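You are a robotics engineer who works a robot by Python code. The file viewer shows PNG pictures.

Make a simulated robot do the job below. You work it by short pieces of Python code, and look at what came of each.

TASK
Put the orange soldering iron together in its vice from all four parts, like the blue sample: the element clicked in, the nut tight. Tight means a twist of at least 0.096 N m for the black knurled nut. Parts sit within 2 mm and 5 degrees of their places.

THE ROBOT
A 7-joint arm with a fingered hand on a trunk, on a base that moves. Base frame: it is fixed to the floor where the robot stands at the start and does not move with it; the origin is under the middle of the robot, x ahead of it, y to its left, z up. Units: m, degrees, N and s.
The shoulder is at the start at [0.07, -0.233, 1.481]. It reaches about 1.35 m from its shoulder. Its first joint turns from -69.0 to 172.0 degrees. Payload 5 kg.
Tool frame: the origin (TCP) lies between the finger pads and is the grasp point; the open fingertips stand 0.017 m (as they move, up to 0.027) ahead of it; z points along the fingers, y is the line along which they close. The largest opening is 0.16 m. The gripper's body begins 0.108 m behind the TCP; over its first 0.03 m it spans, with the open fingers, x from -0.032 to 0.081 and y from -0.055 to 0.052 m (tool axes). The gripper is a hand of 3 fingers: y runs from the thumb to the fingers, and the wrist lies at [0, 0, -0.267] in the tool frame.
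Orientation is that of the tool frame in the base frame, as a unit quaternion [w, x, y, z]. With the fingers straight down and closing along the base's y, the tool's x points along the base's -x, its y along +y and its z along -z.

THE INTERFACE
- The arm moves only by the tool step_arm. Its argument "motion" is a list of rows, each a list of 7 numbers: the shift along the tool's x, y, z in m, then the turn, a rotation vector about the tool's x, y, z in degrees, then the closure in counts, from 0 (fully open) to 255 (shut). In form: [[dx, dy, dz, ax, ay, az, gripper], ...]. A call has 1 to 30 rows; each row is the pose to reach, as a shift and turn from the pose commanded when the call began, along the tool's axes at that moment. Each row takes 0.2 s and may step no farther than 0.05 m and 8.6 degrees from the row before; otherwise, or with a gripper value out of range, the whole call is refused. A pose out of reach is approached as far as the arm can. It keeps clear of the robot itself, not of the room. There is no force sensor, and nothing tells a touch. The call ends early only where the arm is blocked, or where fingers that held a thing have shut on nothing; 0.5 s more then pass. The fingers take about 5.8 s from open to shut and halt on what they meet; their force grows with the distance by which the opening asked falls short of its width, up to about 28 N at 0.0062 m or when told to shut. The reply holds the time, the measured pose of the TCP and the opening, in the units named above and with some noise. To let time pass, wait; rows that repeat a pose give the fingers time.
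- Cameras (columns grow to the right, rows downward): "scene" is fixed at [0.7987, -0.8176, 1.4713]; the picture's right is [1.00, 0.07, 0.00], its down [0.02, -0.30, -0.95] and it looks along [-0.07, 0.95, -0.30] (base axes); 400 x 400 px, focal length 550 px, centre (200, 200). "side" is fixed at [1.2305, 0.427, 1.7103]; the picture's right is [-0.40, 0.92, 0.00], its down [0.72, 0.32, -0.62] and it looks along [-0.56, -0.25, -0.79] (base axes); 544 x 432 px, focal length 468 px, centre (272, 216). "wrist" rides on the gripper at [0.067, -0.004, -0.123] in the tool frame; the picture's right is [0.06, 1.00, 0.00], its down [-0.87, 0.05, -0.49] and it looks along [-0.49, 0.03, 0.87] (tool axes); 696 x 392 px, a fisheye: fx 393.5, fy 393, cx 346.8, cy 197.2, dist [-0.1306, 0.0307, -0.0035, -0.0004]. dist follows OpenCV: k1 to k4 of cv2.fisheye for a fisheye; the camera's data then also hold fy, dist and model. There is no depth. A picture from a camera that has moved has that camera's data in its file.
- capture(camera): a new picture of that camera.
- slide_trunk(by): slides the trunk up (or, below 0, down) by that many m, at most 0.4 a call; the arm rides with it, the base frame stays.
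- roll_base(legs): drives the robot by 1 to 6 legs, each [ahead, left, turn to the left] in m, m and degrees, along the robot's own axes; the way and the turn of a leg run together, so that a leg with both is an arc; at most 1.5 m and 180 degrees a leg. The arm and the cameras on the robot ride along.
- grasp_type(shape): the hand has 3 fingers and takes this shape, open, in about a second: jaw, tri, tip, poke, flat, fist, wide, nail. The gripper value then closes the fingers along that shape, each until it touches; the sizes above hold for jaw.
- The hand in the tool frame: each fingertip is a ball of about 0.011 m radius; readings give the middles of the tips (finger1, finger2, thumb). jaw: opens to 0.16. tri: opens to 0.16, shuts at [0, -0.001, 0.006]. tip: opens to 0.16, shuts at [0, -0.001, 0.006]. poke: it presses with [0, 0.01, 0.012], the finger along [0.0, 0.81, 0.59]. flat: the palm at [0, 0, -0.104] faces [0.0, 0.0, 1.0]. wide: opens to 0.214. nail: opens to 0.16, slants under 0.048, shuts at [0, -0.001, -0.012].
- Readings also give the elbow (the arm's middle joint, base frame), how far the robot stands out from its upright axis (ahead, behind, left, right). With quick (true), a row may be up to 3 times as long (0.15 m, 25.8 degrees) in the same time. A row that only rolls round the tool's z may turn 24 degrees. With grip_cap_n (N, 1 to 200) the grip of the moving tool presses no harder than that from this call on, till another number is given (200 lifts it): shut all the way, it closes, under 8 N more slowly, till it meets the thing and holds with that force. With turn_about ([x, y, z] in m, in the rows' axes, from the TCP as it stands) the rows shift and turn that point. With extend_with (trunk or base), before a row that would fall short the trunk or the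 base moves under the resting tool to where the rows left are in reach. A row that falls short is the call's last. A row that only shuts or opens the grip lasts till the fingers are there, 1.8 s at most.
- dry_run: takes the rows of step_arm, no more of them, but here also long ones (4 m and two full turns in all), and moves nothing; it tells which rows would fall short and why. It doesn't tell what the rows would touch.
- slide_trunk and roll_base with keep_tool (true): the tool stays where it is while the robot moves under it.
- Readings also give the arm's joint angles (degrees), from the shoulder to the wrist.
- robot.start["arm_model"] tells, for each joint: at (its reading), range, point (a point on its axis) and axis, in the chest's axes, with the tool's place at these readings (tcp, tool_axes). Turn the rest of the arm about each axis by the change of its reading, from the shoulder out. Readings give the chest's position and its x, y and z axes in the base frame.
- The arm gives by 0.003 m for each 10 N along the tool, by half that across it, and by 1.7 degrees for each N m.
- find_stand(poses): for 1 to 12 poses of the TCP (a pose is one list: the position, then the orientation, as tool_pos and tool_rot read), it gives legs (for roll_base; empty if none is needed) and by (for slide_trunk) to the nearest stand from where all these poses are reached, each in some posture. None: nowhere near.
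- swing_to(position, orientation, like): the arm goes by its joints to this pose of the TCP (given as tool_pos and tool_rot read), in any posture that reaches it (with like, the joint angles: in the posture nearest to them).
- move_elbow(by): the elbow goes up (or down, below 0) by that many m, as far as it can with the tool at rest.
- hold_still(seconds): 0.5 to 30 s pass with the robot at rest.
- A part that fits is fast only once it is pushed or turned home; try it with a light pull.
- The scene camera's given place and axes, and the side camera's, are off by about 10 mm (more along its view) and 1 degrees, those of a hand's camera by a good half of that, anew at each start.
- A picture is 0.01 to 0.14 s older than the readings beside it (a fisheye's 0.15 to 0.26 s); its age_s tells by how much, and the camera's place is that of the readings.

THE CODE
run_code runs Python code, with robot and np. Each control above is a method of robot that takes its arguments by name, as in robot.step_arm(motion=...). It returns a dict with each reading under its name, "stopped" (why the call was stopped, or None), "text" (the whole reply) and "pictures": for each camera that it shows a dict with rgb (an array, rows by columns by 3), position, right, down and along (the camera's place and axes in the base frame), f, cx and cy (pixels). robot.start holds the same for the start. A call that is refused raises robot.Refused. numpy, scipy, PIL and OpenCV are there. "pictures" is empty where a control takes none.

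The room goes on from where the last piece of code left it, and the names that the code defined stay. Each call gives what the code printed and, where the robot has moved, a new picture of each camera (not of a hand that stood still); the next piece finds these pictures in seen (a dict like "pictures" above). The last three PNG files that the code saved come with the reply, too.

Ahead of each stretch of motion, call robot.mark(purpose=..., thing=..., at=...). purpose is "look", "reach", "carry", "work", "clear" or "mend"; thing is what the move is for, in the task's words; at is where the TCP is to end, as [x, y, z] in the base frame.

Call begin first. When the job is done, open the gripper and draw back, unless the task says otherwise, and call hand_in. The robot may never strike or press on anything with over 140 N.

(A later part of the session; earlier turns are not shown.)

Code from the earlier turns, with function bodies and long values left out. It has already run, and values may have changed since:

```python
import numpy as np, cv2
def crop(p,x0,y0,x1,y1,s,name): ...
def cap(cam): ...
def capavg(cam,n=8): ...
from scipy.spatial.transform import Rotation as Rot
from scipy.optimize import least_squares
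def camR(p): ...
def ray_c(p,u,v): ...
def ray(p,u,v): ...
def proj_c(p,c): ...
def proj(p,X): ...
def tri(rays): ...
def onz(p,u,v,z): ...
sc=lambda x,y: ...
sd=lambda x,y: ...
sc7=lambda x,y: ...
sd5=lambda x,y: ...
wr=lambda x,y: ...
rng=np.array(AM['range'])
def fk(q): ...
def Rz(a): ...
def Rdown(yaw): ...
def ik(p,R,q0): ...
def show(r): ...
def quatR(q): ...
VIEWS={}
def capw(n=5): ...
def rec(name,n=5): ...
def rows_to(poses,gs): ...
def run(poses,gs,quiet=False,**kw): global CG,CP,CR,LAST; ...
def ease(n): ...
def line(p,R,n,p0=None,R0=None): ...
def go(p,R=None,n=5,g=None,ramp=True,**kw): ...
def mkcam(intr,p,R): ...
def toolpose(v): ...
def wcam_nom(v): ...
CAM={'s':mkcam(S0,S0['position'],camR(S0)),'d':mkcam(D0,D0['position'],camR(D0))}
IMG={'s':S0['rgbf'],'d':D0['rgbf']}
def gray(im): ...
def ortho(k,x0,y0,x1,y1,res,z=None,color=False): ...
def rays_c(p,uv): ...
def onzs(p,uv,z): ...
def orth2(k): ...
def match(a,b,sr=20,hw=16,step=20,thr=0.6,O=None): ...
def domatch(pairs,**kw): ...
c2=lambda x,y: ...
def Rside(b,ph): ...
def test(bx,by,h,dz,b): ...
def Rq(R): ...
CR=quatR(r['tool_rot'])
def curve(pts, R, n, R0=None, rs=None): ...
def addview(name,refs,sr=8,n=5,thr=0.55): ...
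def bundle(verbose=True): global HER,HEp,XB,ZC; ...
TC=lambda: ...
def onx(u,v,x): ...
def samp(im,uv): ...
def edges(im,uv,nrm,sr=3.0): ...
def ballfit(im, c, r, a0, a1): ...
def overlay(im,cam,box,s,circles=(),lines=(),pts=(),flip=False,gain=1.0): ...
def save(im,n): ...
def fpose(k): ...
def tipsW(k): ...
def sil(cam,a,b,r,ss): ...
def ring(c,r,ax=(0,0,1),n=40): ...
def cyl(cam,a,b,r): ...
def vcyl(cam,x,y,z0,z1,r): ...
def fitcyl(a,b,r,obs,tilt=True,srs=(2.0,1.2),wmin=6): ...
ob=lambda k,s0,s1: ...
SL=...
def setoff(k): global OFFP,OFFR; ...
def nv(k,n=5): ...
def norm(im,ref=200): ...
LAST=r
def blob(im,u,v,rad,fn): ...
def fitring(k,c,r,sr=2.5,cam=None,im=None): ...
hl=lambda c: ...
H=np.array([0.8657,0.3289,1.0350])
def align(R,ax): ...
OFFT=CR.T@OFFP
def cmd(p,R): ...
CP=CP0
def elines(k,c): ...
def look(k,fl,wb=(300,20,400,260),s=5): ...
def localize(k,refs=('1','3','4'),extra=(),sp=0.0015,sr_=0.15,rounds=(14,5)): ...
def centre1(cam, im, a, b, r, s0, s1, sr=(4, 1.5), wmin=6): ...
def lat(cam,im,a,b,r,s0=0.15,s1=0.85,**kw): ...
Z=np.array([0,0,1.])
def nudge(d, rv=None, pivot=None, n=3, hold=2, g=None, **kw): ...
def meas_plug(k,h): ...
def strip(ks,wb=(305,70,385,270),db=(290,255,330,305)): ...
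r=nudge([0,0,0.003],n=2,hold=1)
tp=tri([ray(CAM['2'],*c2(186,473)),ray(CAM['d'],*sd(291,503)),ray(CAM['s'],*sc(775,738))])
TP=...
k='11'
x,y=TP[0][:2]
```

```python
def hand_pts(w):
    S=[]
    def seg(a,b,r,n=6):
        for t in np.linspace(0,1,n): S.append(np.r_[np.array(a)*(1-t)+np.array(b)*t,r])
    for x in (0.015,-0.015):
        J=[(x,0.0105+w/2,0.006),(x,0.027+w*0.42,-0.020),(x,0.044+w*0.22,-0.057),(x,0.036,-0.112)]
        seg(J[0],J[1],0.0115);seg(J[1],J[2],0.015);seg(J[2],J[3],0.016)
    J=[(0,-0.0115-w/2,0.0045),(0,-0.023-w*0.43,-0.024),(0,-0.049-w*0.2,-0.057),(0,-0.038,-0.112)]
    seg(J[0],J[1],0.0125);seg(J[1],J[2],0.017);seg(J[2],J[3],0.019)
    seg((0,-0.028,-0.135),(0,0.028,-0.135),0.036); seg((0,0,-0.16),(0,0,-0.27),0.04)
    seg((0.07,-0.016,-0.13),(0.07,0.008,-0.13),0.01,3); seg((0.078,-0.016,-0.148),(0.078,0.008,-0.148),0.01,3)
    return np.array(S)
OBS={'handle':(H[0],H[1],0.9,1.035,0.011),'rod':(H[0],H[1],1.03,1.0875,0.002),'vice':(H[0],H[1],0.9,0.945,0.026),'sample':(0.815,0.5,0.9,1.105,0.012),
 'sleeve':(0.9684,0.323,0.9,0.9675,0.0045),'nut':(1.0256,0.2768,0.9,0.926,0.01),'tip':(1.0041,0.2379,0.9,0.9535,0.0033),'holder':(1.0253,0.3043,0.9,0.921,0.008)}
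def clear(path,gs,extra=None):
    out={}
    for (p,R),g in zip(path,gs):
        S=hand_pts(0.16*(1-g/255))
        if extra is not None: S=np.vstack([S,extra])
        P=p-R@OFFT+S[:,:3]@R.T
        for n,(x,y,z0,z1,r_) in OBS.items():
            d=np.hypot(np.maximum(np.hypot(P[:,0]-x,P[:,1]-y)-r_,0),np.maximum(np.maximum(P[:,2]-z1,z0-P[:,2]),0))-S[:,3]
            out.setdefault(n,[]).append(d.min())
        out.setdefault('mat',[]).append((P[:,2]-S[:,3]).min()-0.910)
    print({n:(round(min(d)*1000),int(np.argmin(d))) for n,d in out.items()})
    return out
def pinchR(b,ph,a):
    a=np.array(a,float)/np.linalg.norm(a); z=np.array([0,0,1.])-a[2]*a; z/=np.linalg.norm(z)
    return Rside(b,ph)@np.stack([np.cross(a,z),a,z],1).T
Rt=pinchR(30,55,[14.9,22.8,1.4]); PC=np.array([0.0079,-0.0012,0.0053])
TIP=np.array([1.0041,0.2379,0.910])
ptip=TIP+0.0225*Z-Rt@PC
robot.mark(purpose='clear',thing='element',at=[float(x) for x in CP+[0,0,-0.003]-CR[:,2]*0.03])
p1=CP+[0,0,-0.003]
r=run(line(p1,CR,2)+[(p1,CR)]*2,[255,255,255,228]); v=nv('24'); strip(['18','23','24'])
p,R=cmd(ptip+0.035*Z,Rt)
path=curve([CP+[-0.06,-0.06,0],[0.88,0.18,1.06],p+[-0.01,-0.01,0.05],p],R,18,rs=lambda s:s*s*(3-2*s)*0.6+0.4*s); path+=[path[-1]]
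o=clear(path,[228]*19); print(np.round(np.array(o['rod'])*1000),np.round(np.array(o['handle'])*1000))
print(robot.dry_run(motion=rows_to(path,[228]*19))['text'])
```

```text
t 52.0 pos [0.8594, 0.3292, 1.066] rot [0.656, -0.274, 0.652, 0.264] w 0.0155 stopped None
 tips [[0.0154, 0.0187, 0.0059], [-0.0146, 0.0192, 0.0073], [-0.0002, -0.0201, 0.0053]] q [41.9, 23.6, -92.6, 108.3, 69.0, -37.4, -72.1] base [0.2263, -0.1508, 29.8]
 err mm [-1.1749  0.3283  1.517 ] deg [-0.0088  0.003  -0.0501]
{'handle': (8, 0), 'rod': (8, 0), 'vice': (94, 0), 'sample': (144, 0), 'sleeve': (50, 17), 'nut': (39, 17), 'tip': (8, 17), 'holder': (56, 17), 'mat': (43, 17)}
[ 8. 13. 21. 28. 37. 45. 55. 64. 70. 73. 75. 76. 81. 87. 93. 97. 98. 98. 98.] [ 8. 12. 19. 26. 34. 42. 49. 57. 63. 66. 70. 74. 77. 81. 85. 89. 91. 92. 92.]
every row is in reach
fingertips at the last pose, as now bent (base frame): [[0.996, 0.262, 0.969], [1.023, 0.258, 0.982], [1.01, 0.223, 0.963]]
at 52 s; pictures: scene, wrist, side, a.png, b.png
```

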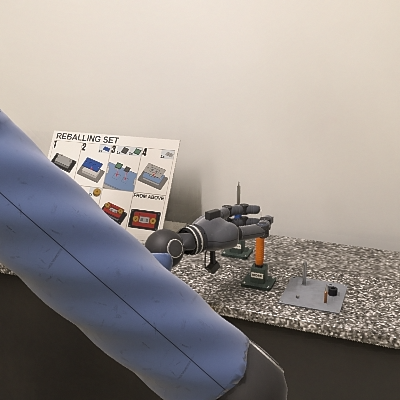

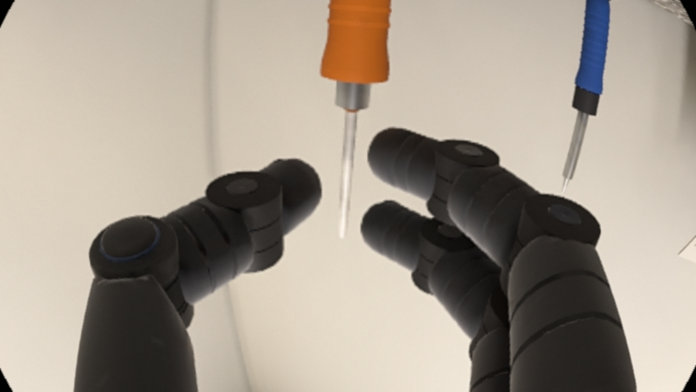

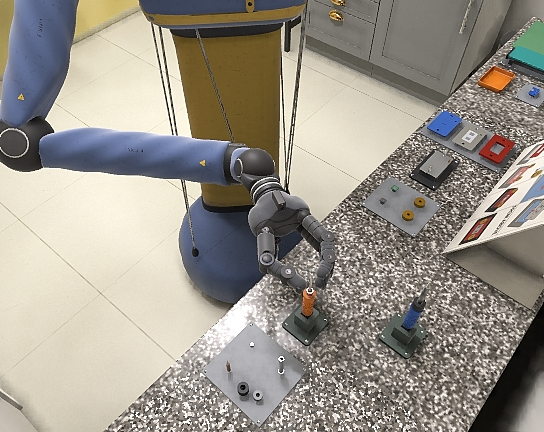

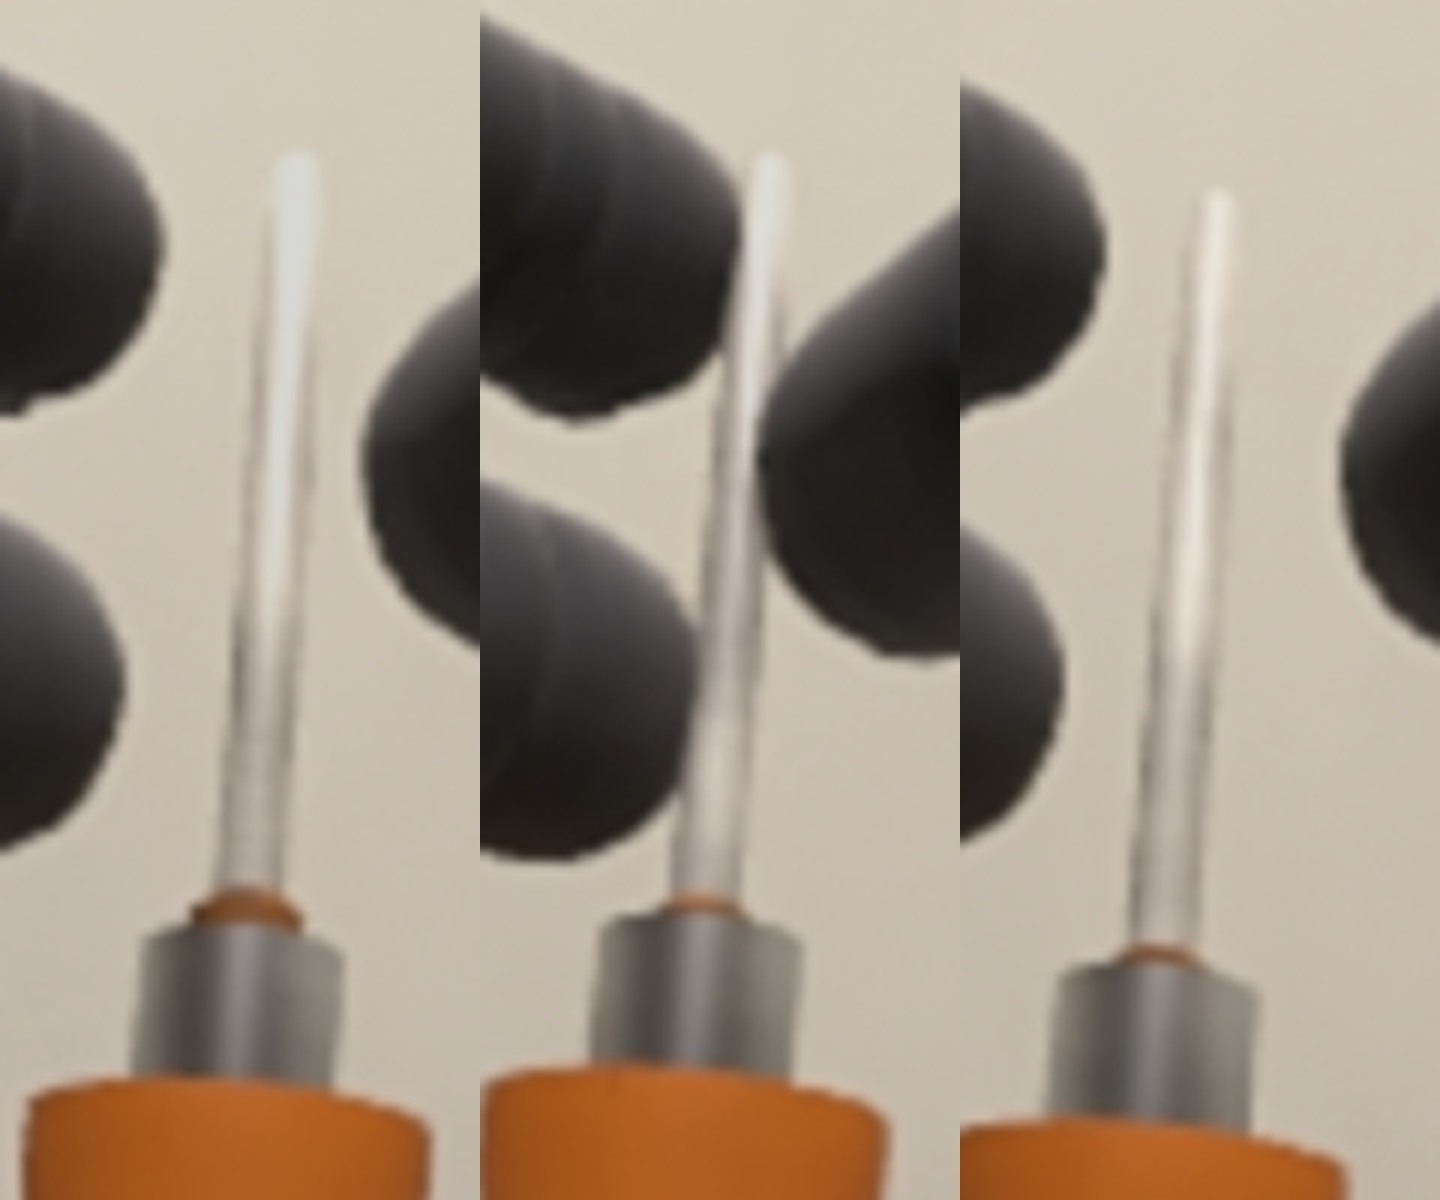

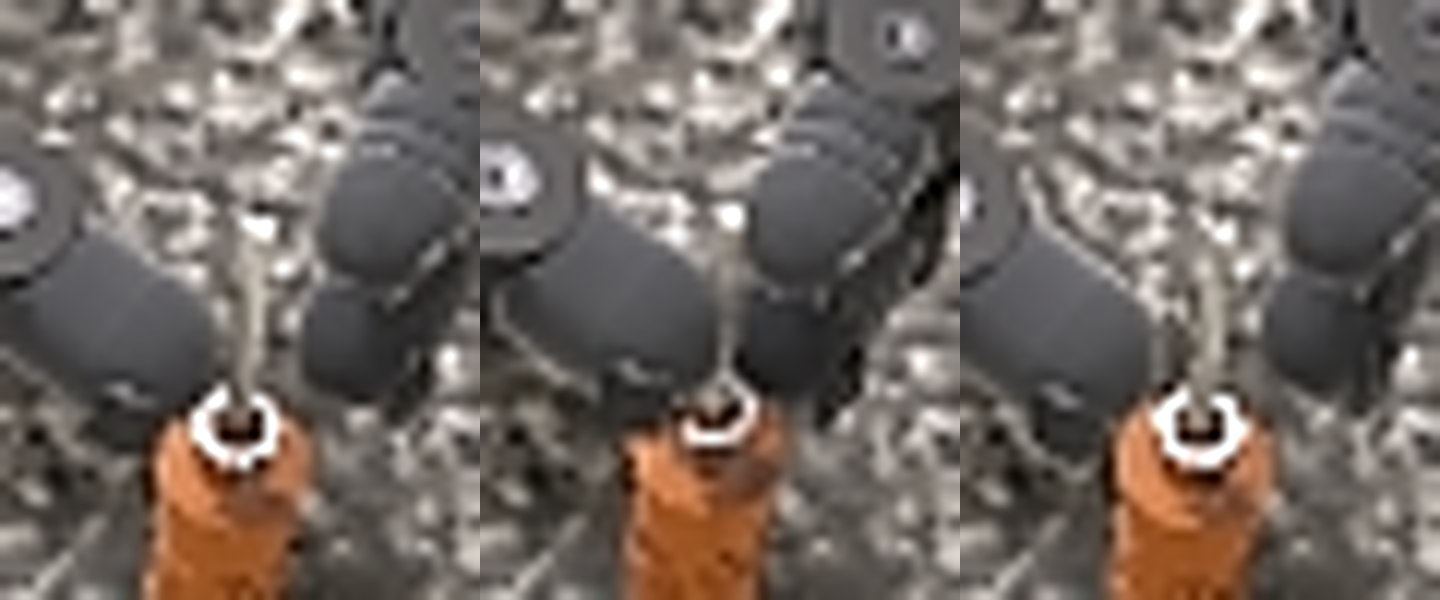

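```python
robot.mark(purpose='reach',thing='tip',at=[float(x) for x in ptip])
r=run(path,[228]*19); v=nv('25'); localize('25',refs=('1','3','2'))
def tiplines(c,b,ax=Z):
    b=np.array(b); return cyl(c,b,b+0.027*ax,0.00325)+cyl(c,b+0.027*ax,b+0.032*ax,0.0024)+[ring(b+0.0435*ax,0.0006,ax)]
k='25'; print(proj(CAM[k],TIP)); setoff(k); print(CR.T@OFFP,OFFT)
save(overlay(IMG[k],CAM[k],(240,0,470,240),5,tipsW(k),lines=tiplines(CAM[k],TIP)),'a.png')
print(lat(CAM[k],IMG[k],TIP,TIP+0.027*Z,0.00325,sr=(6,1.5)))
```

```text
t 56.0 pos [1.0067, 0.24, 0.9733] rot [0.24, 0.02, 0.954, 0.181] w 0.0157 stopped None
 tips [[0.0154, 0.0187, 0.0059], [-0.0146, 0.0192, 0.0073], [-0.0002, -0.0201, 0.0053]] q [19.8, 1.9, -24.0, 103.3, 25.6, -86.9, -58.8] base [0.2262, -0.1508, 29.8]
 err mm [-1.0754 -0.2789 -0.288 ] deg [ 0.1393  0.3844 -0.0396]
loc 25 n 425 dp [ 2.6621 -0.0808  2.761 ] +- [0.0653 0.0567 0.0696] dr [ 0.1171 -0.3061  0.1505] rms 0.139113065779756
[299.6184  69.0611]
off [-2.3895  4.0408 -3.8511] [-0.256  -0.0786 -0.1117]
[0.0044 0.0025 0.0034] [0.0022 0.003  0.0028]
(np.float64(2.596887516699609e-05), array([ 0.3157, -0.9489,  0.    ]), np.float64(0.006032560235188444))
at 56 s; pictures: scene, wrist, side, a.png
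```

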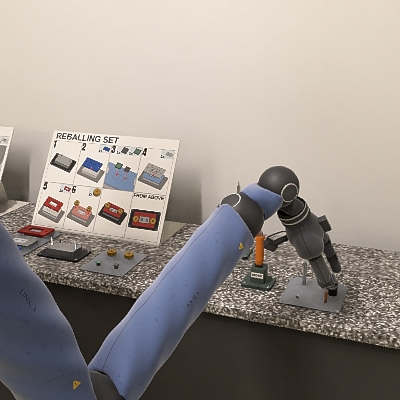

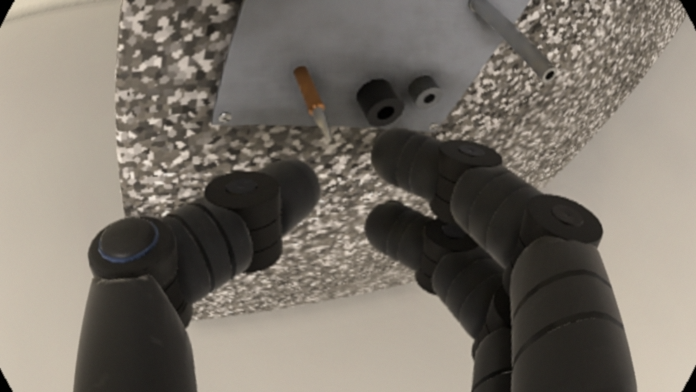

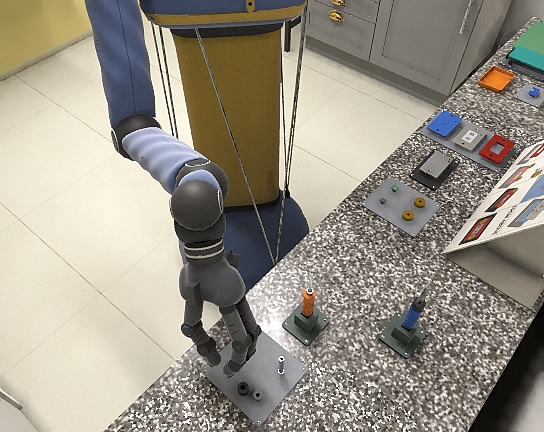

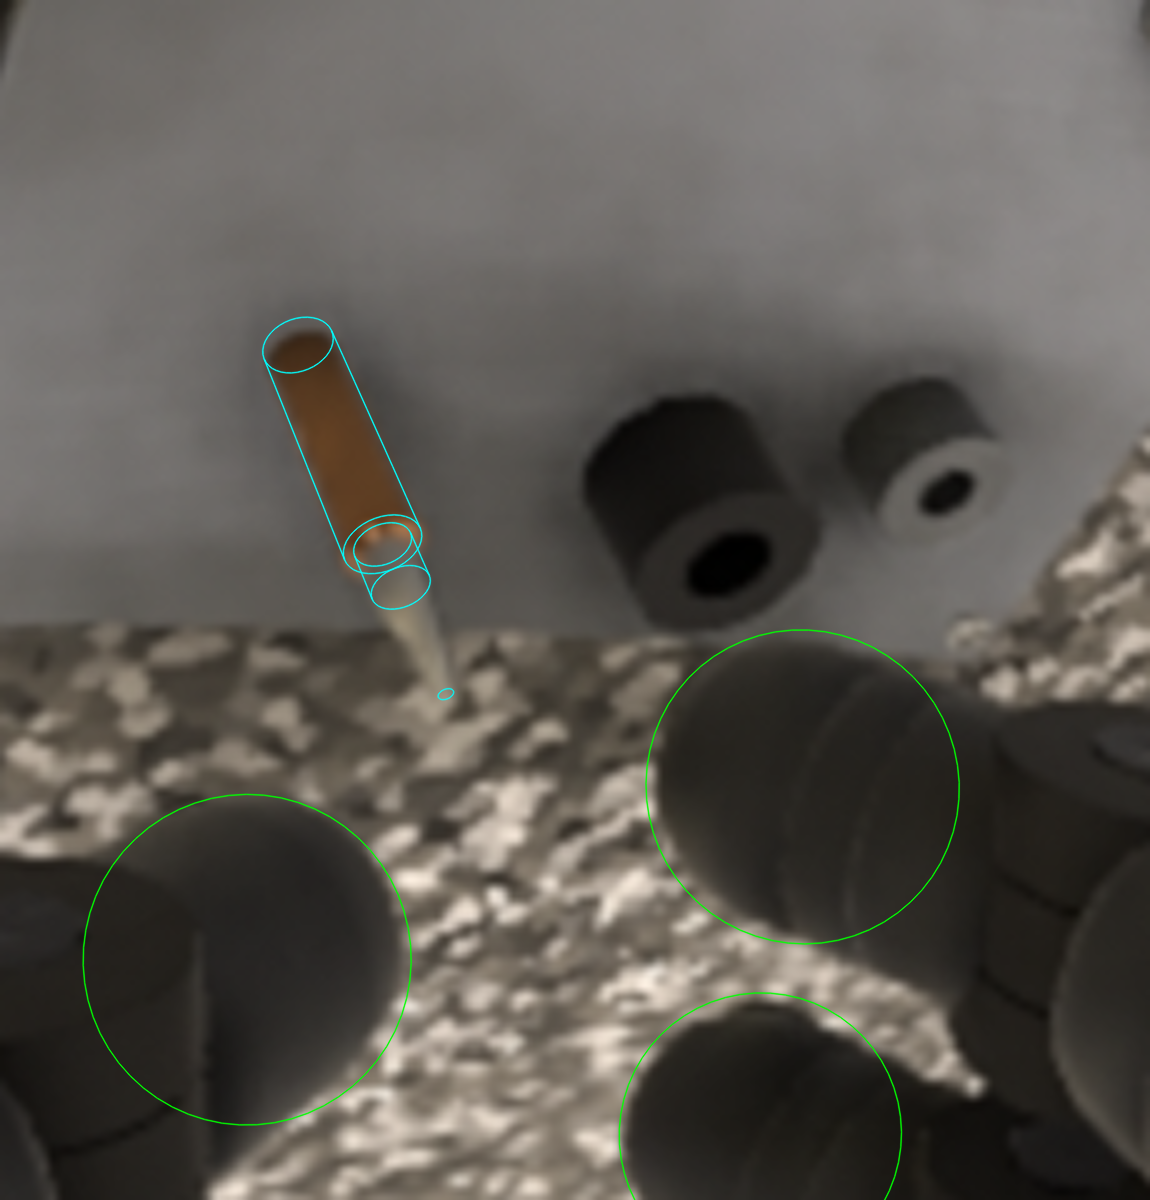

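```python
def ik_el(p,R,q0,ez):
    cp=np.array(LAST['chest position']); CA=np.array(LAST['chest axes']).T
    pc=CA.T@(p-cp); Rc=CA.T@R
    def f(q):
        a,b,pts=fk(q); return np.r_[(a-pc)*100,Rot.from_matrix(b.T@Rc).as_rotvec()*30,((CA@pts[3]+cp)[2]-ez)*5]
    s=least_squares(f,np.clip(q0,rng[:,0]+1,rng[:,1]-1),bounds=(rng[:,0],rng[:,1]))
    return s.x,np.abs(s.fun[:6]).max().round(2),(CA@fk(s.x)[2][3]+cp).round(2)
print(LAST['elbow'])
for p in (ptip,H+0.08*Z):
    q=np.array(LAST['joint angles'])
    for ez in (0.95,1.05,1.15,1.25,1.35,1.45,1.55,1.65):
        q,e,el=ik_el(p,Rt,q,ez); print(ez,q.round(0),e,el)
```

```text
[0.5941, -0.2072, 0.9647]
0.95 [ 18.   2. -22. 101.  16. -83. -52.] 0.0 [ 0.58 -0.22  0.96]
1.05 [ 34.  18. -35.  97. -69. -72.  48.] 0.0 [ 0.76 -0.29  1.05]
1.15 [ 48.  27. -57.  97. -67. -60.  66.] 0.0 [ 0.86 -0.32  1.15]
1.25 [ 62.  31. -78.  98. -61. -52.  78.] 0.0 [ 0.91 -0.32  1.25]
1.35 [ 76.  31. -98.  99. -54. -44.  88.] 0.0 [ 0.95 -0.29  1.35]
1.45 [  89.   26. -118.   99.  -46.  -37.   98.] 0.0 [ 0.96 -0.25  1.45]
1.55 [ 100.   17. -137.  100.  -35.  -31.  110.] 0.0 [ 0.94 -0.17  1.55]
1.65 [ 105.   10. -147.  101.  -28.  -28.  116.] 0.01 [ 0.91 -0.12  1.59]
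0.95 [  25.   -8.  -25.  111.  -30. -106.   -4.] 0.0 [ 0.59 -0.11  0.99]
1.05 [  38.    8.  -52.  111.   33. -106.  -37.] 0.0 [ 0.74 -0.18  1.05]
1.15 [  52.   13.  -72.  108.   71. -113.  -54.] 0.0 [ 0.83 -0.18  1.15]
1.25 [  56.   14.  -77.  107.   78. -115.  -56.] 0.04 [ 0.85 -0.17  1.18]
1.35 [  57.   14.  -78.  107.   79. -115.  -56.] 0.09 [ 0.86 -0.17  1.18]
1.45 [  57.   14.  -78.  107.   79. -115.  -56.] 0.15 [ 0.86 -0.17  1.18]
1.55 [  57.   14.  -78.  107.   79. -115.  -56.] 0.2 [ 0.86 -0.17  1.18]
1.65 [  57.   14.  -79.  107.   80. -115.  -57.] 0.25 [ 0.86 -0.17  1.19]
at 56 s; pictures: none, as the robot has not moved
```

```python
robot.mark(purpose='reach',thing='tip',at=[float(x) for x in CP])
r=robot.move_elbow(by=0.54); LAST=r; show(r); print(r['elbow'],r['text'][:200]); print((np.array(r['tool_pos'])-CP)*1000)
v=nv('26'); localize('26',refs=('1','3','2')); setoff('26')
```

```text
Traceback (most recent call last):
  File "code43", line 3, in <module>
    r=robot.move_elbow(by=0.54); LAST=r; show(r); print(r['elbow'],r['text'][:200]); print((np.array(r['tool_pos'])-CP)*1000)
Refused: 0.54 is not a number from -0.4 to 0.4
at 56 s; pictures: none, as the robot has not moved
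```

```python
r=robot.move_elbow(by=0.4); LAST=r; show(r); print(r['elbow'],r['text'][:200]); print((np.array(r['tool_pos'])-CP)*1000)
v=nv('26'); localize('26',refs=('1','3','2')); setoff('26')
```

```text
t 59.7 pos [1.0066, 0.2398, 0.973] rot [0.245, 0.02, 0.953, 0.178] w 0.0157 stopped None
 tips [[0.0154, 0.0187, 0.0059], [-0.0146, 0.0192, 0.0073], [-0.0002, -0.0201, 0.0053]] q [35.4, 14.9, -30.4, 97.6, -84.2, -74.7, 58.7] base [0.2262, -0.1508, 29.8]
[0.7597, -0.2537, 1.0496] time_s: 59.7
tool_pos: [1.0066, 0.2398, 0.973]
tool_rot: [0.245, 0.02, 0.953, 0.178]
width: 0.0157
shape: tip
fingertips: [[0.0154, 0.0187, 0.0059], [-0.0146, 0.0192, 0.0073], [-0.0002, -0.0201, 0.005
[-1.1754 -0.4789 -0.588 ]
loc 26 n 430 dp [3.5861 0.4772 1.4222] +- [0.0651 0.0554 0.0682] dr [ 0.1285 -0.2546 -0.1287] rms 0.1369792928062406
off [-3.1707  3.6819 -2.239 ] [0.0496 0.4369 0.3577]
at 60 s; pictures: scene, wrist, side
```

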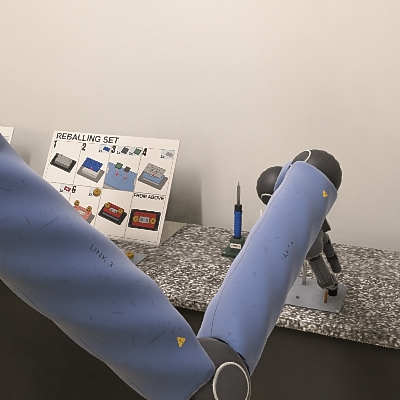

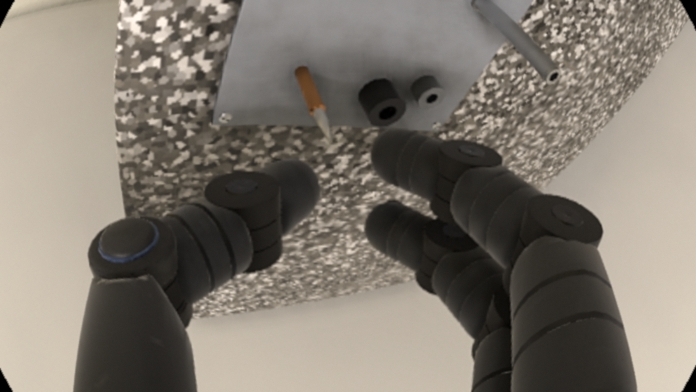

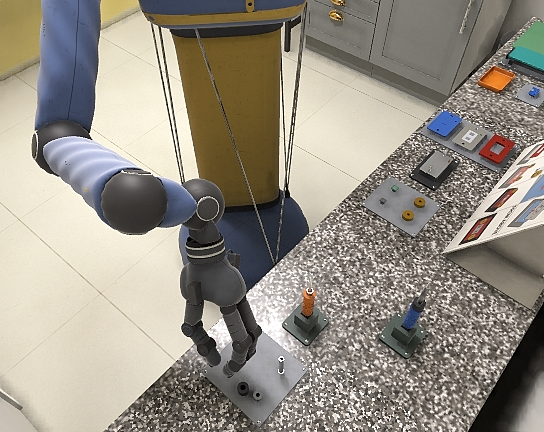

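```python
pm,Rm=np.array(LAST['tool_pos']),quatR(LAST['tool_rot'])
for db,dz in ((0,0),(0,-0.02),(0,-0.035),(5,0),(5,-0.01),(10,0)):
    q=np.array(LAST['joint angles']); o=[]
    for ez in (1.05,1.08,1.12,1.16,1.25,1.45):
        q,e,el=ik_el(pm+dz*Z,Rz(db)@Rm,q,ez); o.append((int(q[4]),int(q[5]),float(e)))
    print(db,dz,o,q.round(0))
for db in (0,5,10,15):
    q=np.array([89,26,-118,99,-46,-37,98.])
    for ez in (1.45,1.55,1.65):
        q,e,el=ik_el(H+0.08*Z,Rz(db)@Rm,q,ez); print(db,ez,q.round(0),e,el)
```

```text
0 0 [(-81, -74, 0.0), (-80, -70, 0.0), (-77, -65, 0.0), (-74, -60, 0.0), (-67, -52, 0.0), (-50, -37, 0.0)] [  88.   27. -113.  101.  -51.  -38.   99.]
0 -0.02 [(-73, -73, 0.0), (-73, -69, 0.0), (-71, -64, 0.0), (-69, -60, 0.0), (-63, -52, 0.0), (-47, -37, 0.0)] [  89.   26. -116.  100.  -48.  -38.   99.]
0 -0.035 [(-67, -72, 0.0), (-68, -68, 0.0), (-67, -63, 0.0), (-66, -59, 0.0), (-61, -52, 0.0), (-45, -37, 0.0)] [  89.   25. -118.   99.  -46.  -38.   99.]
5 0 [(-78, -70, 0.0), (-76, -66, 0.0), (-73, -61, 0.0), (-70, -57, 0.0), (-63, -49, 0.0), (-46, -36, 0.0)] [  88.   29. -113.  101.  -47.  -36.   91.]
5 -0.01 [(-74, -70, 0.0), (-73, -66, 0.0), (-71, -61, 0.0), (-68, -57, 0.0), (-61, -49, 0.0), (-45, -36, 0.0)] [  88.   28. -115.  101.  -45.  -36.   91.]
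10 0 [(-77, -67, 0.0), (-74, -63, 0.0), (-71, -58, 0.0), (-67, -54, 0.0), (-60, -46, 0.0), (-43, -34, 0.0)] [  88.   30. -114.  102.  -43.  -34.   84.]
0 1.45 [ 88.  15. -94. 107. -84. -39. 123.] 0.0 [ 0.94 -0.14  1.45]
0 1.55 [  98.   13. -107.  108.  -72.  -32.  126.] 0.0 [ 0.93 -0.12  1.55]
0 1.65 [ 110.    7. -122.  109.  -59.  -26.  131.] 0.0 [ 0.89 -0.09  1.65]
5 1.45 [ 87.  17. -93. 108. -80. -39. 115.] 0.0 [ 0.94 -0.16  1.45]
5 1.55 [  98.   15. -108.  109.  -68.  -32.  119.] 0.0 [ 0.93 -0.14  1.55]
5 1.65 [ 110.    9. -122.  110.  -55.  -26.  125.] 0.0 [ 0.89 -0.11  1.65]
10 1.45 [ 87.  19. -93. 109. -76. -38. 107.] 0.0 [ 0.95 -0.18  1.45]
10 1.55 [  99.   17. -108.  110.  -64.  -32.  112.] 0.0 [ 0.94 -0.16  1.55]
10 1.65 [ 110.   11. -123.  111.  -51.  -26.  118.] 0.0 [ 0.9  -0.12  1.65]
15 1.45 [ 87.  21. -93. 109. -71. -36. 100.] 0.0 [ 0.95 -0.2   1.45]
15 1.55 [  99.   19. -109.  110.  -60.  -31.  105.] 0.0 [ 0.94 -0.18  1.55]
15 1.65 [ 110.   13. -124.  111.  -47.  -26.  111.] 0.0 [ 0.91 -0.14  1.65]
at 60 s; pictures: none, as the robot has not moved
```

```python
TIP=np.array([1.0041,0.2379,0.9113])
Rt=pinchR(38,55,[14.9,22.8,1.4]); ptip=TIP+0.022*Z-Rt@PC
setoff('25'); OFFT=CR.T@OFFP
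p,R=cmd(ptip+0.016*Z,Rt); path=line(p,R,4); clear(path,[228]*4)
r=run(path,[228]*4); print(r['elbow'])
for i in range(2):
    by=min(0.4,1.60-LAST['elbow'][2])
    if by<0.03: break
    r=robot.move_elbow(by=float(by)); LAST=r; show(r); print(r['elbow'],(np.array(r['tool_pos'])-CP)*1000)
v=nv('27'); localize('27',refs=('1','3','2')); setoff('27')
```

```text
off [-2.3895  4.0408 -3.8511] [-0.256  -0.0786 -0.1117]
{'handle': (93, 3), 'rod': (100, 0), 'vice': (98, 3), 'sample': (254, 0), 'sleeve': (45, 3), 'nut': (26, 3), 'tip': (4, 3), 'holder': (46, 3), 'mat': (25, 3)}
t 60.9 pos [1.0046, 0.2397, 0.9539] rot [0.23, -0.045, 0.953, 0.191] w 0.0157 stopped None
 tips [[0.0154, 0.0187, 0.0059], [-0.0146, 0.0192, 0.0073], [-0.0002, -0.0201, 0.0053]] q [34.7, 18.9, -33.3, 98.1, -73.9, -67.4, 45.3] base [0.2263, -0.1508, 29.8]
 err mm [-1.1604 -0.8906  0.0989] deg [-0.1028  0.1677 -0.3087]
[0.7722, -0.2913, 1.0547]
t 64.5 pos [1.0046, 0.2402, 0.9538] rot [0.23, -0.048, 0.952, 0.193] w 0.0157 stopped None
 tips [[0.0154, 0.0187, 0.0059], [-0.0146, 0.0192, 0.0073], [-0.0002, -0.0201, 0.0053]] q [88.7, 28.9, -115.9, 101.7, -42.7, -35.5, 87.6] base [0.2262, -0.1508, 29.8]
[0.96, -0.2752, 1.454] [-1.1604 -0.3906 -0.0011]
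t 66.1 pos [1.0036, 0.2402, 0.953] rot [0.231, -0.049, 0.952, 0.194] w 0.0157 stopped None
 tips [[0.0154, 0.0187, 0.0059], [-0.0146, 0.0192, 0.0073], [-0.0002, -0.0201, 0.0053]] q [106.1, 13.8, -145.7, 102.8, -24.3, -27.8, 105.0] base [0.2263, -0.1508, 29.8]
[0.9243, -0.1465, 1.6036] [-2.1604 -0.3906 -0.8011]
loc 27 n 402 dp [3.1575 1.2997 2.0054] +- [0.0653 0.0614 0.0667] dr [ 0.0858 -0.0843 -0.0203] rms 0.14187743350109405
off [-2.2903  2.6155 -2.6181] [-0.2321  0.1242 -0.1706]
at 66 s; pictures: scene, wrist, side
```

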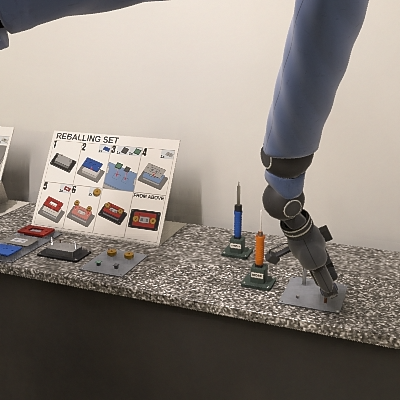

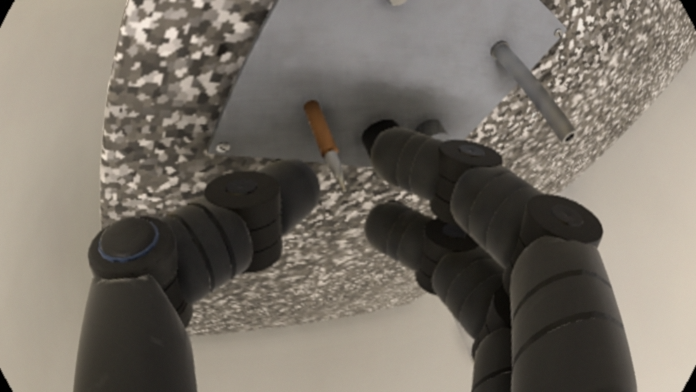

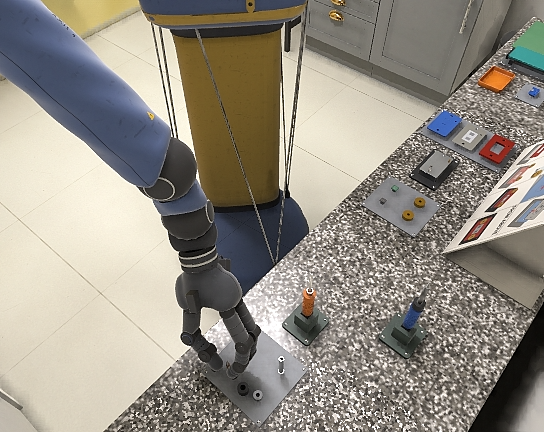

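```python
OFFT=CR.T@OFFP
p,R=cmd(ptip,Rt); path=line(p,R,5)+[(p,R)]; clear(path,[228]*6)
r=run(path,[228]*6); v=nv('28'); localize('28',refs=('1','3','2'))
k='28'; pp,RR=fpose(k); print('pinch centre - tip axis',(pp+RR@PC-TIP)*1000,'rot err',np.degrees(Rot.from_matrix(RR@Rt.T).as_rotvec()))
print(lat(CAM[k],IMG[k],TIP,TIP+0.026*Z,0.0031,sr=(6,1.5)))
save(overlay(IMG[k],CAM[k],(250,80,450,260),6,tipsW(k),lines=tiplines(CAM[k],TIP),pts=[pp+RR@PC],gain=1.3),'a.png')
rl=lambda k,c:vcyl(c,H[0],H[1],H[2],H[2]+0.0525,0.00175)
def lookfix(k,fl,db=(290,255,330,305),sb=(240,195,280,245),name='b.png'):
    o=[]
    for c,box in (('d',db),('s',sb)):
        im=VIEWS[k][c]['rgbf']; o.append(np.hstack([overlay(im,CAM[c],box,14,lines=fl(k,CAM[c])+hl(CAM[c])),overlay(im,CAM[c],box,14)]))
    save(np.vstack(o),name)
lookfix('28',rl)
```

```text
{'handle': (92, 0), 'rod': (102, 0), 'vice': (92, 4), 'sample': (254, 0), 'sleeve': (44, 1), 'nut': (15, 4), 'tip': (3, 0), 'holder': (38, 4), 'mat': (9, 4)}
t 67.5 pos [1.0051, 0.2397, 0.9399] rot [0.23, -0.048, 0.953, 0.193] w 0.0157 stopped None
 tips [[0.0154, 0.0187, 0.0059], [-0.0146, 0.0192, 0.0073], [-0.0002, -0.0201, 0.0053]] q [100.3, 19.5, -137.0, 101.6, -29.8, -30.2, 98.5] base [0.2262, -0.1508, 29.8]
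 err mm [-1.2852  0.1451  0.8373] deg [ 0.0121 -0.0903  0.1311]
loc 28 n 378 dp [2.272  0.907  1.6244] +- [0.0642 0.0603 0.062 ] dr [-0.0194 -0.09    0.0472] rms 0.14769875708955646
pinch centre - tip axis [-0.0104  0.1188 23.2737] rot err [-0.2394 -0.0564  0.0074]
(np.float64(0.00018043028357745585), array([ 0.4296, -0.903 ,  0.    ]), np.float64(0.006194592979574995))
at 68 s; pictures: scene, wrist, side, a.png, b.png
```

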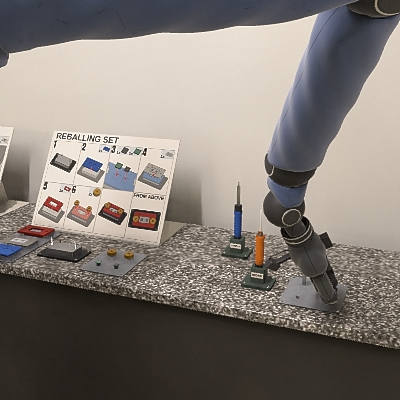

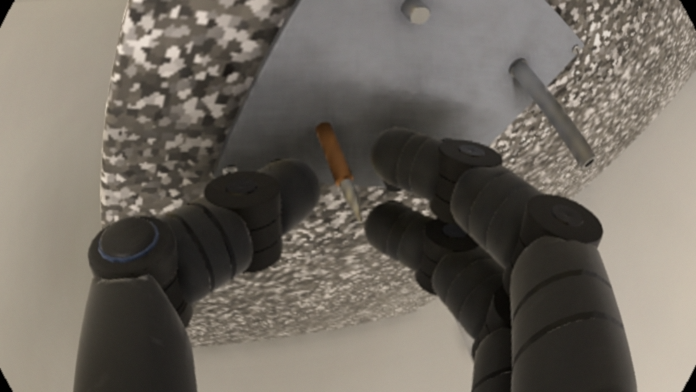

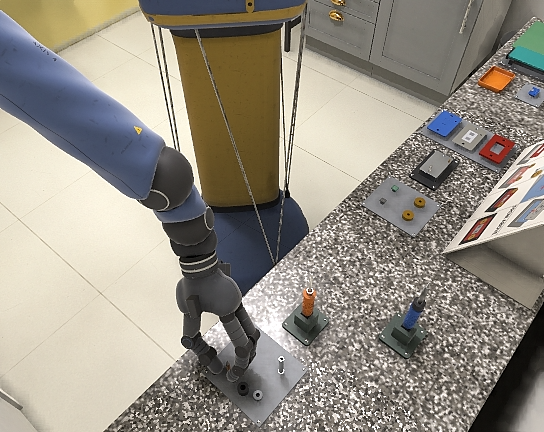

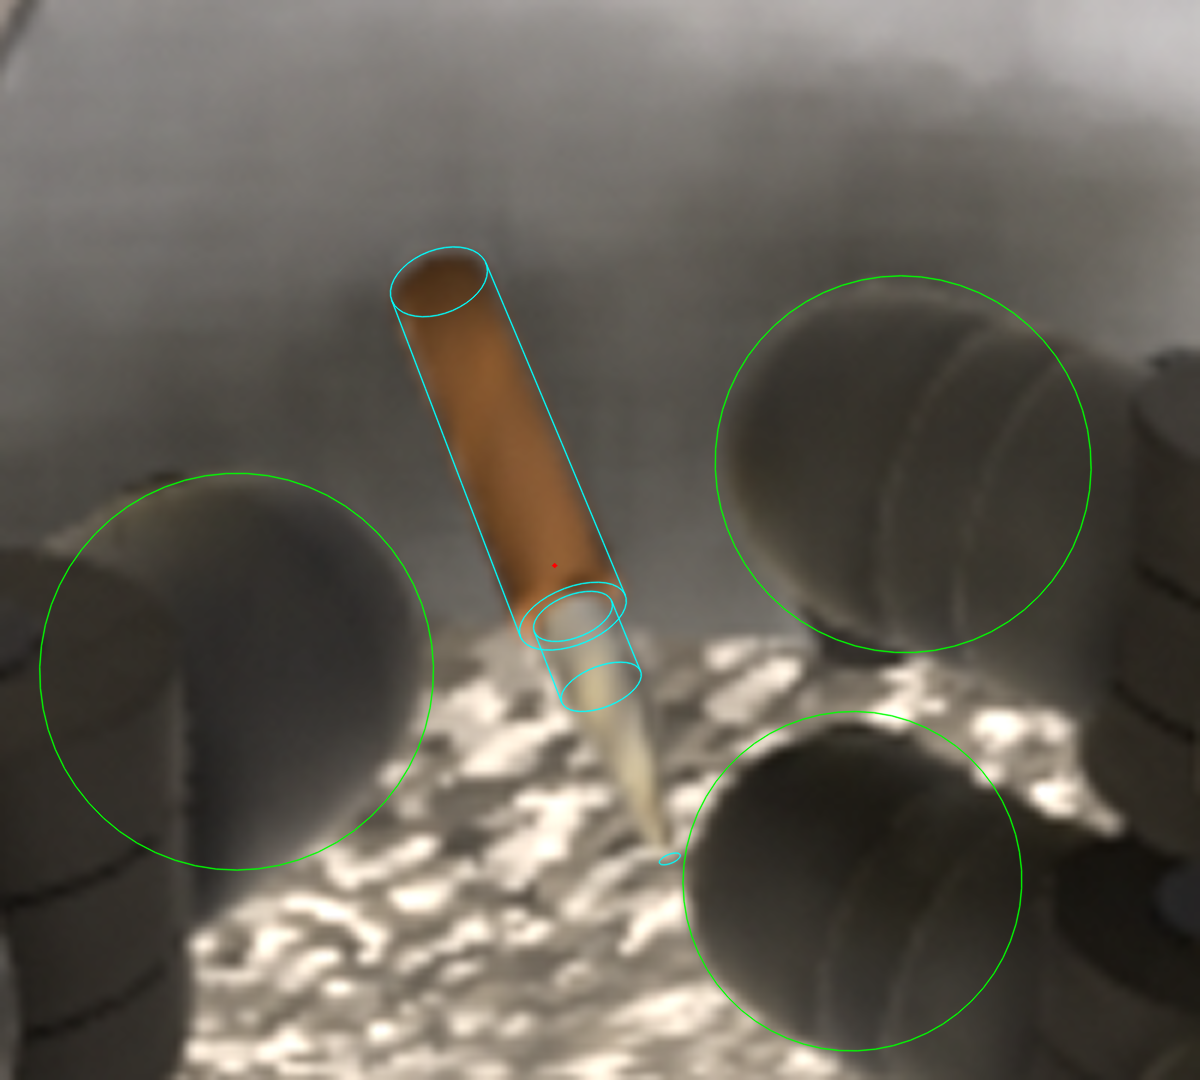

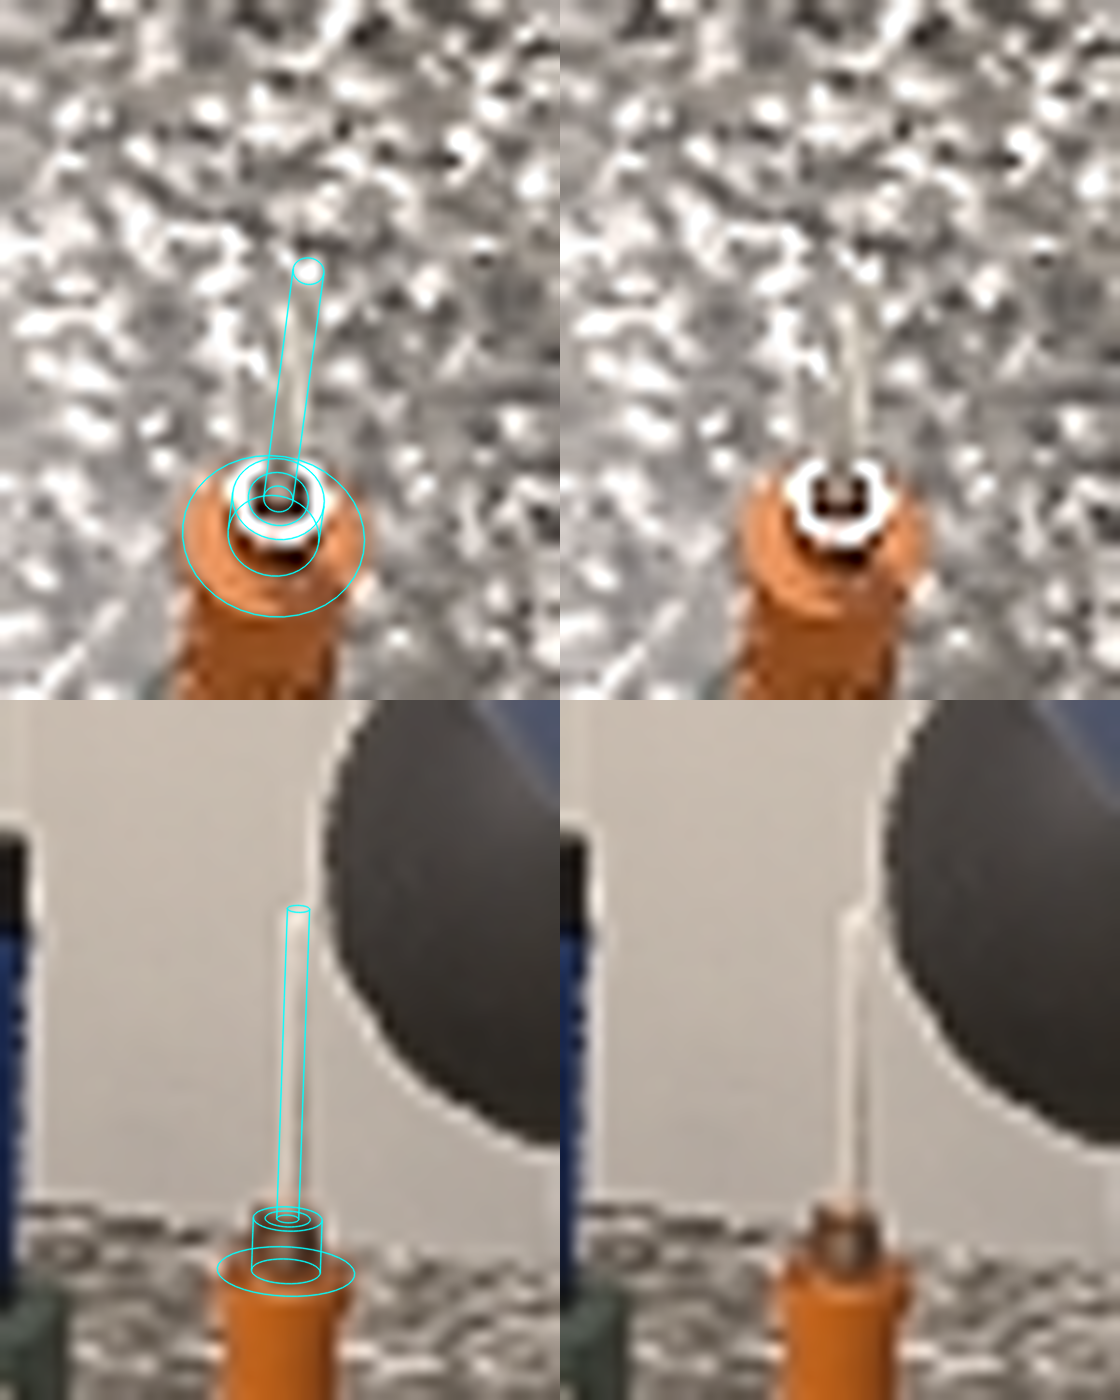

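```python
pt=CP+[0,0,-0.0013]+CR@np.array([-0.0002,-0.0007,0])
r=run(line(pt,CR,2)+[(pt,CR)]*3,[228,228,255,255,255],grip_cap_n=3)
v=nv('29'); localize('29',refs=('1','3','2'))
k='29'; pp,RR=fpose(k); print('pinch centre - tip axis',(pp+RR@PC-TIP)*1000)
print(lat(CAM[k],IMG[k],TIP,TIP+0.012*Z,0.0031,sr=(4,1.5)))
save(np.hstack([overlay(IMG[k],CAM[k],(290,100,410,250),6,tipsW(k),lines=tiplines(CAM[k],TIP),gain=1.4),overlay(IMG[k],CAM[k],(290,100,410,250),6,gain=1.4)]),'a.png')
```

```text
t 69.6 pos [1.0057, 0.2393, 0.9385] rot [0.23, -0.048, 0.953, 0.193] w 0.0001 stopped None
 tips [[0.0147, 0.0121, 0.0064], [-0.015, 0.0074, 0.0056], [-0.0006, -0.0086, 0.005]] q [98.6, 21.3, -134.0, 101.6, -31.7, -31.1, 96.5] base [0.2263, -0.1508, 29.8]
 err mm [-0.9875  0.3899  0.8882] deg [ 0.0121 -0.0903  0.1311]
loc 29 n 297 dp [ 2.1876 -0.1315  1.1994] +- [0.0769 0.0866 0.0803] dr [ 0.0466 -0.16    0.0407] rms 0.16776680422653462
pinch centre - tip axis [ 0.5134 -1.3114 21.4418]
(np.float64(5.972248432097901e-05), array([ 0.4421, -0.897 ,  0.    ]), np.float64(0.006552342366768602))
at 70 s; pictures: scene, wrist, side, a.png
```

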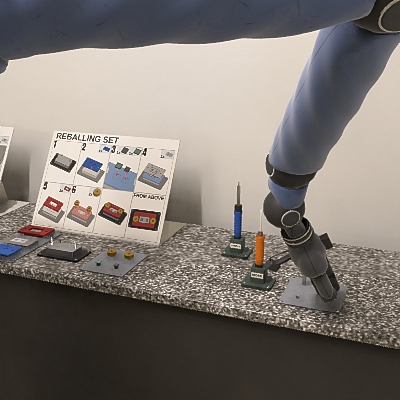

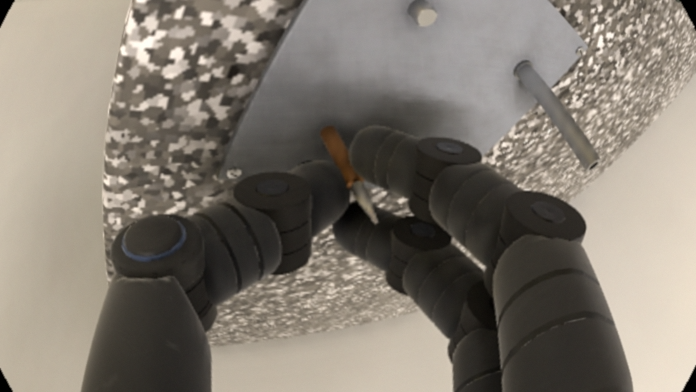

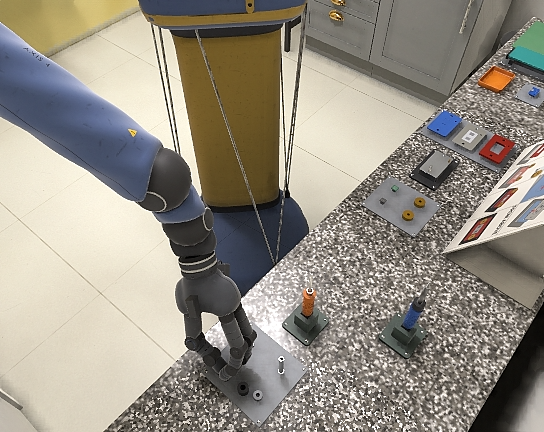

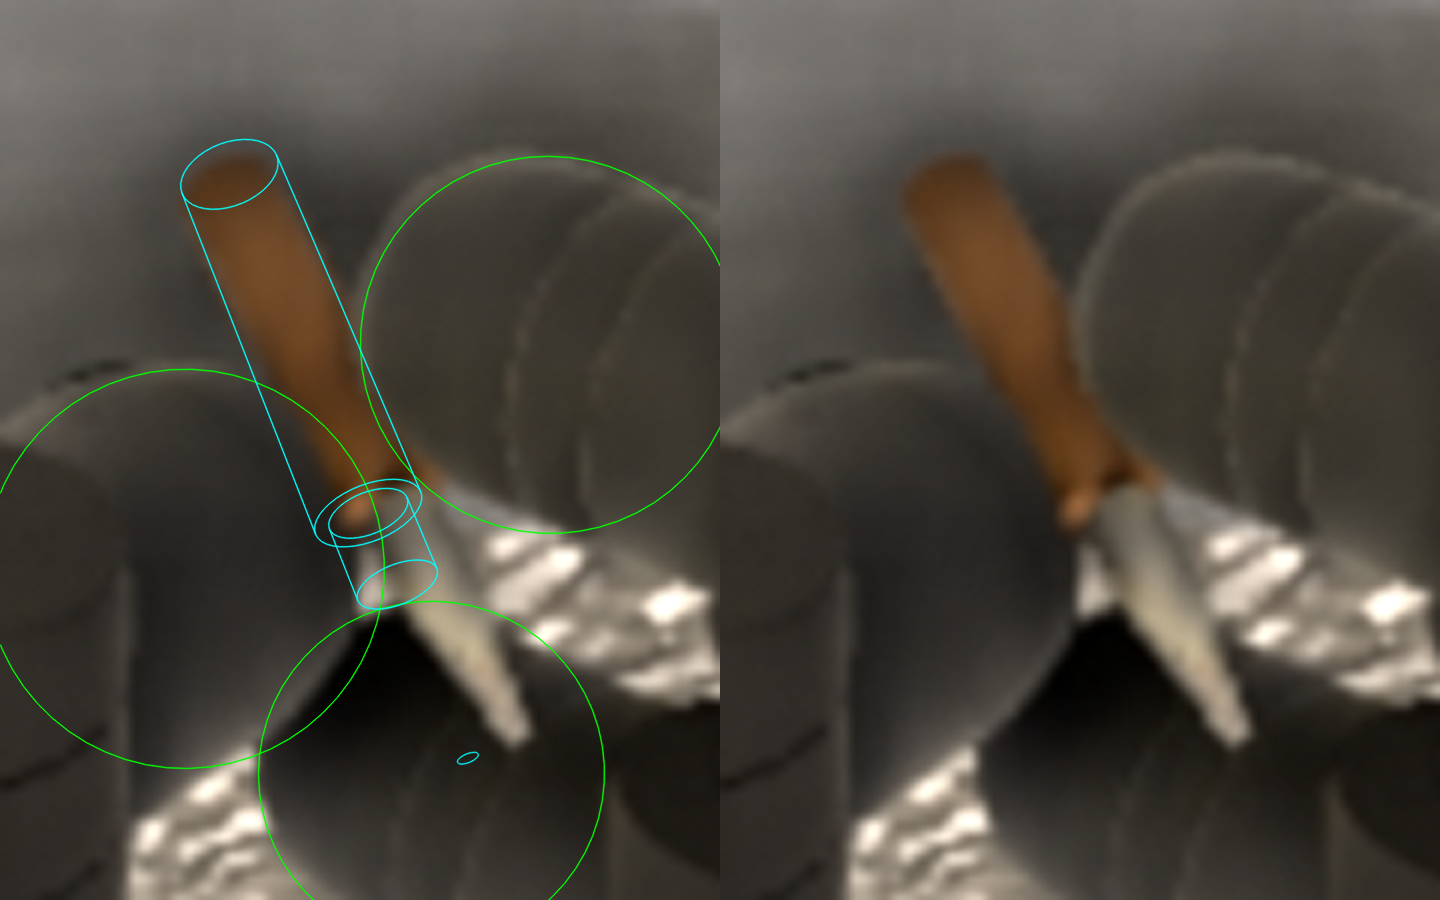

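```python
robot.mark(purpose='carry',thing='tip',at=[float(x) for x in H+0.06*Z])
pt=CP+[0,0,0.022]
r=run([(CP+z*Z,CR) for z in (0.002,0.006,0.012,0.018,0.022,0.022)],[255]*6)
v=nv('30'); localize('30',refs=('1','3','2'))
save(np.hstack([overlay(norm(IMG[k]),CAM[k],(290,100,410,250),6) for k in ('29','30')]),'a.png')
save(np.hstack([overlay(v['d']['rgbf'],CAM['d'],(200,335,255,385),14),overlay(v['s']['rgbf'],CAM['s'],(300,260,350,310),14)]),'b.png')
```

```text
t 71.0 pos [1.006, 0.2391, 0.9599] rot [0.23, -0.048, 0.953, 0.193] w 0.0001 stopped None
 tips [[0.0148, 0.0115, 0.0068], [-0.015, 0.0074, 0.0056], [-0.0006, -0.0086, 0.005]] q [95.7, 25.5, -125.7, 102.6, -37.9, -32.4, 93.1] base [0.2263, -0.1508, 29.8]
 err mm [-0.6875  0.1899  0.2882] deg [ 0.0121 -0.0903  0.1311]
loc 30 n 313 dp [2.2799 0.3377 1.4665] +- [0.0745 0.077  0.0777] dr [ 0.0744 -0.1872  0.0745] rms 0.14112754139691133
at 71 s; pictures: scene, wrist, side, a.png, b.png
```

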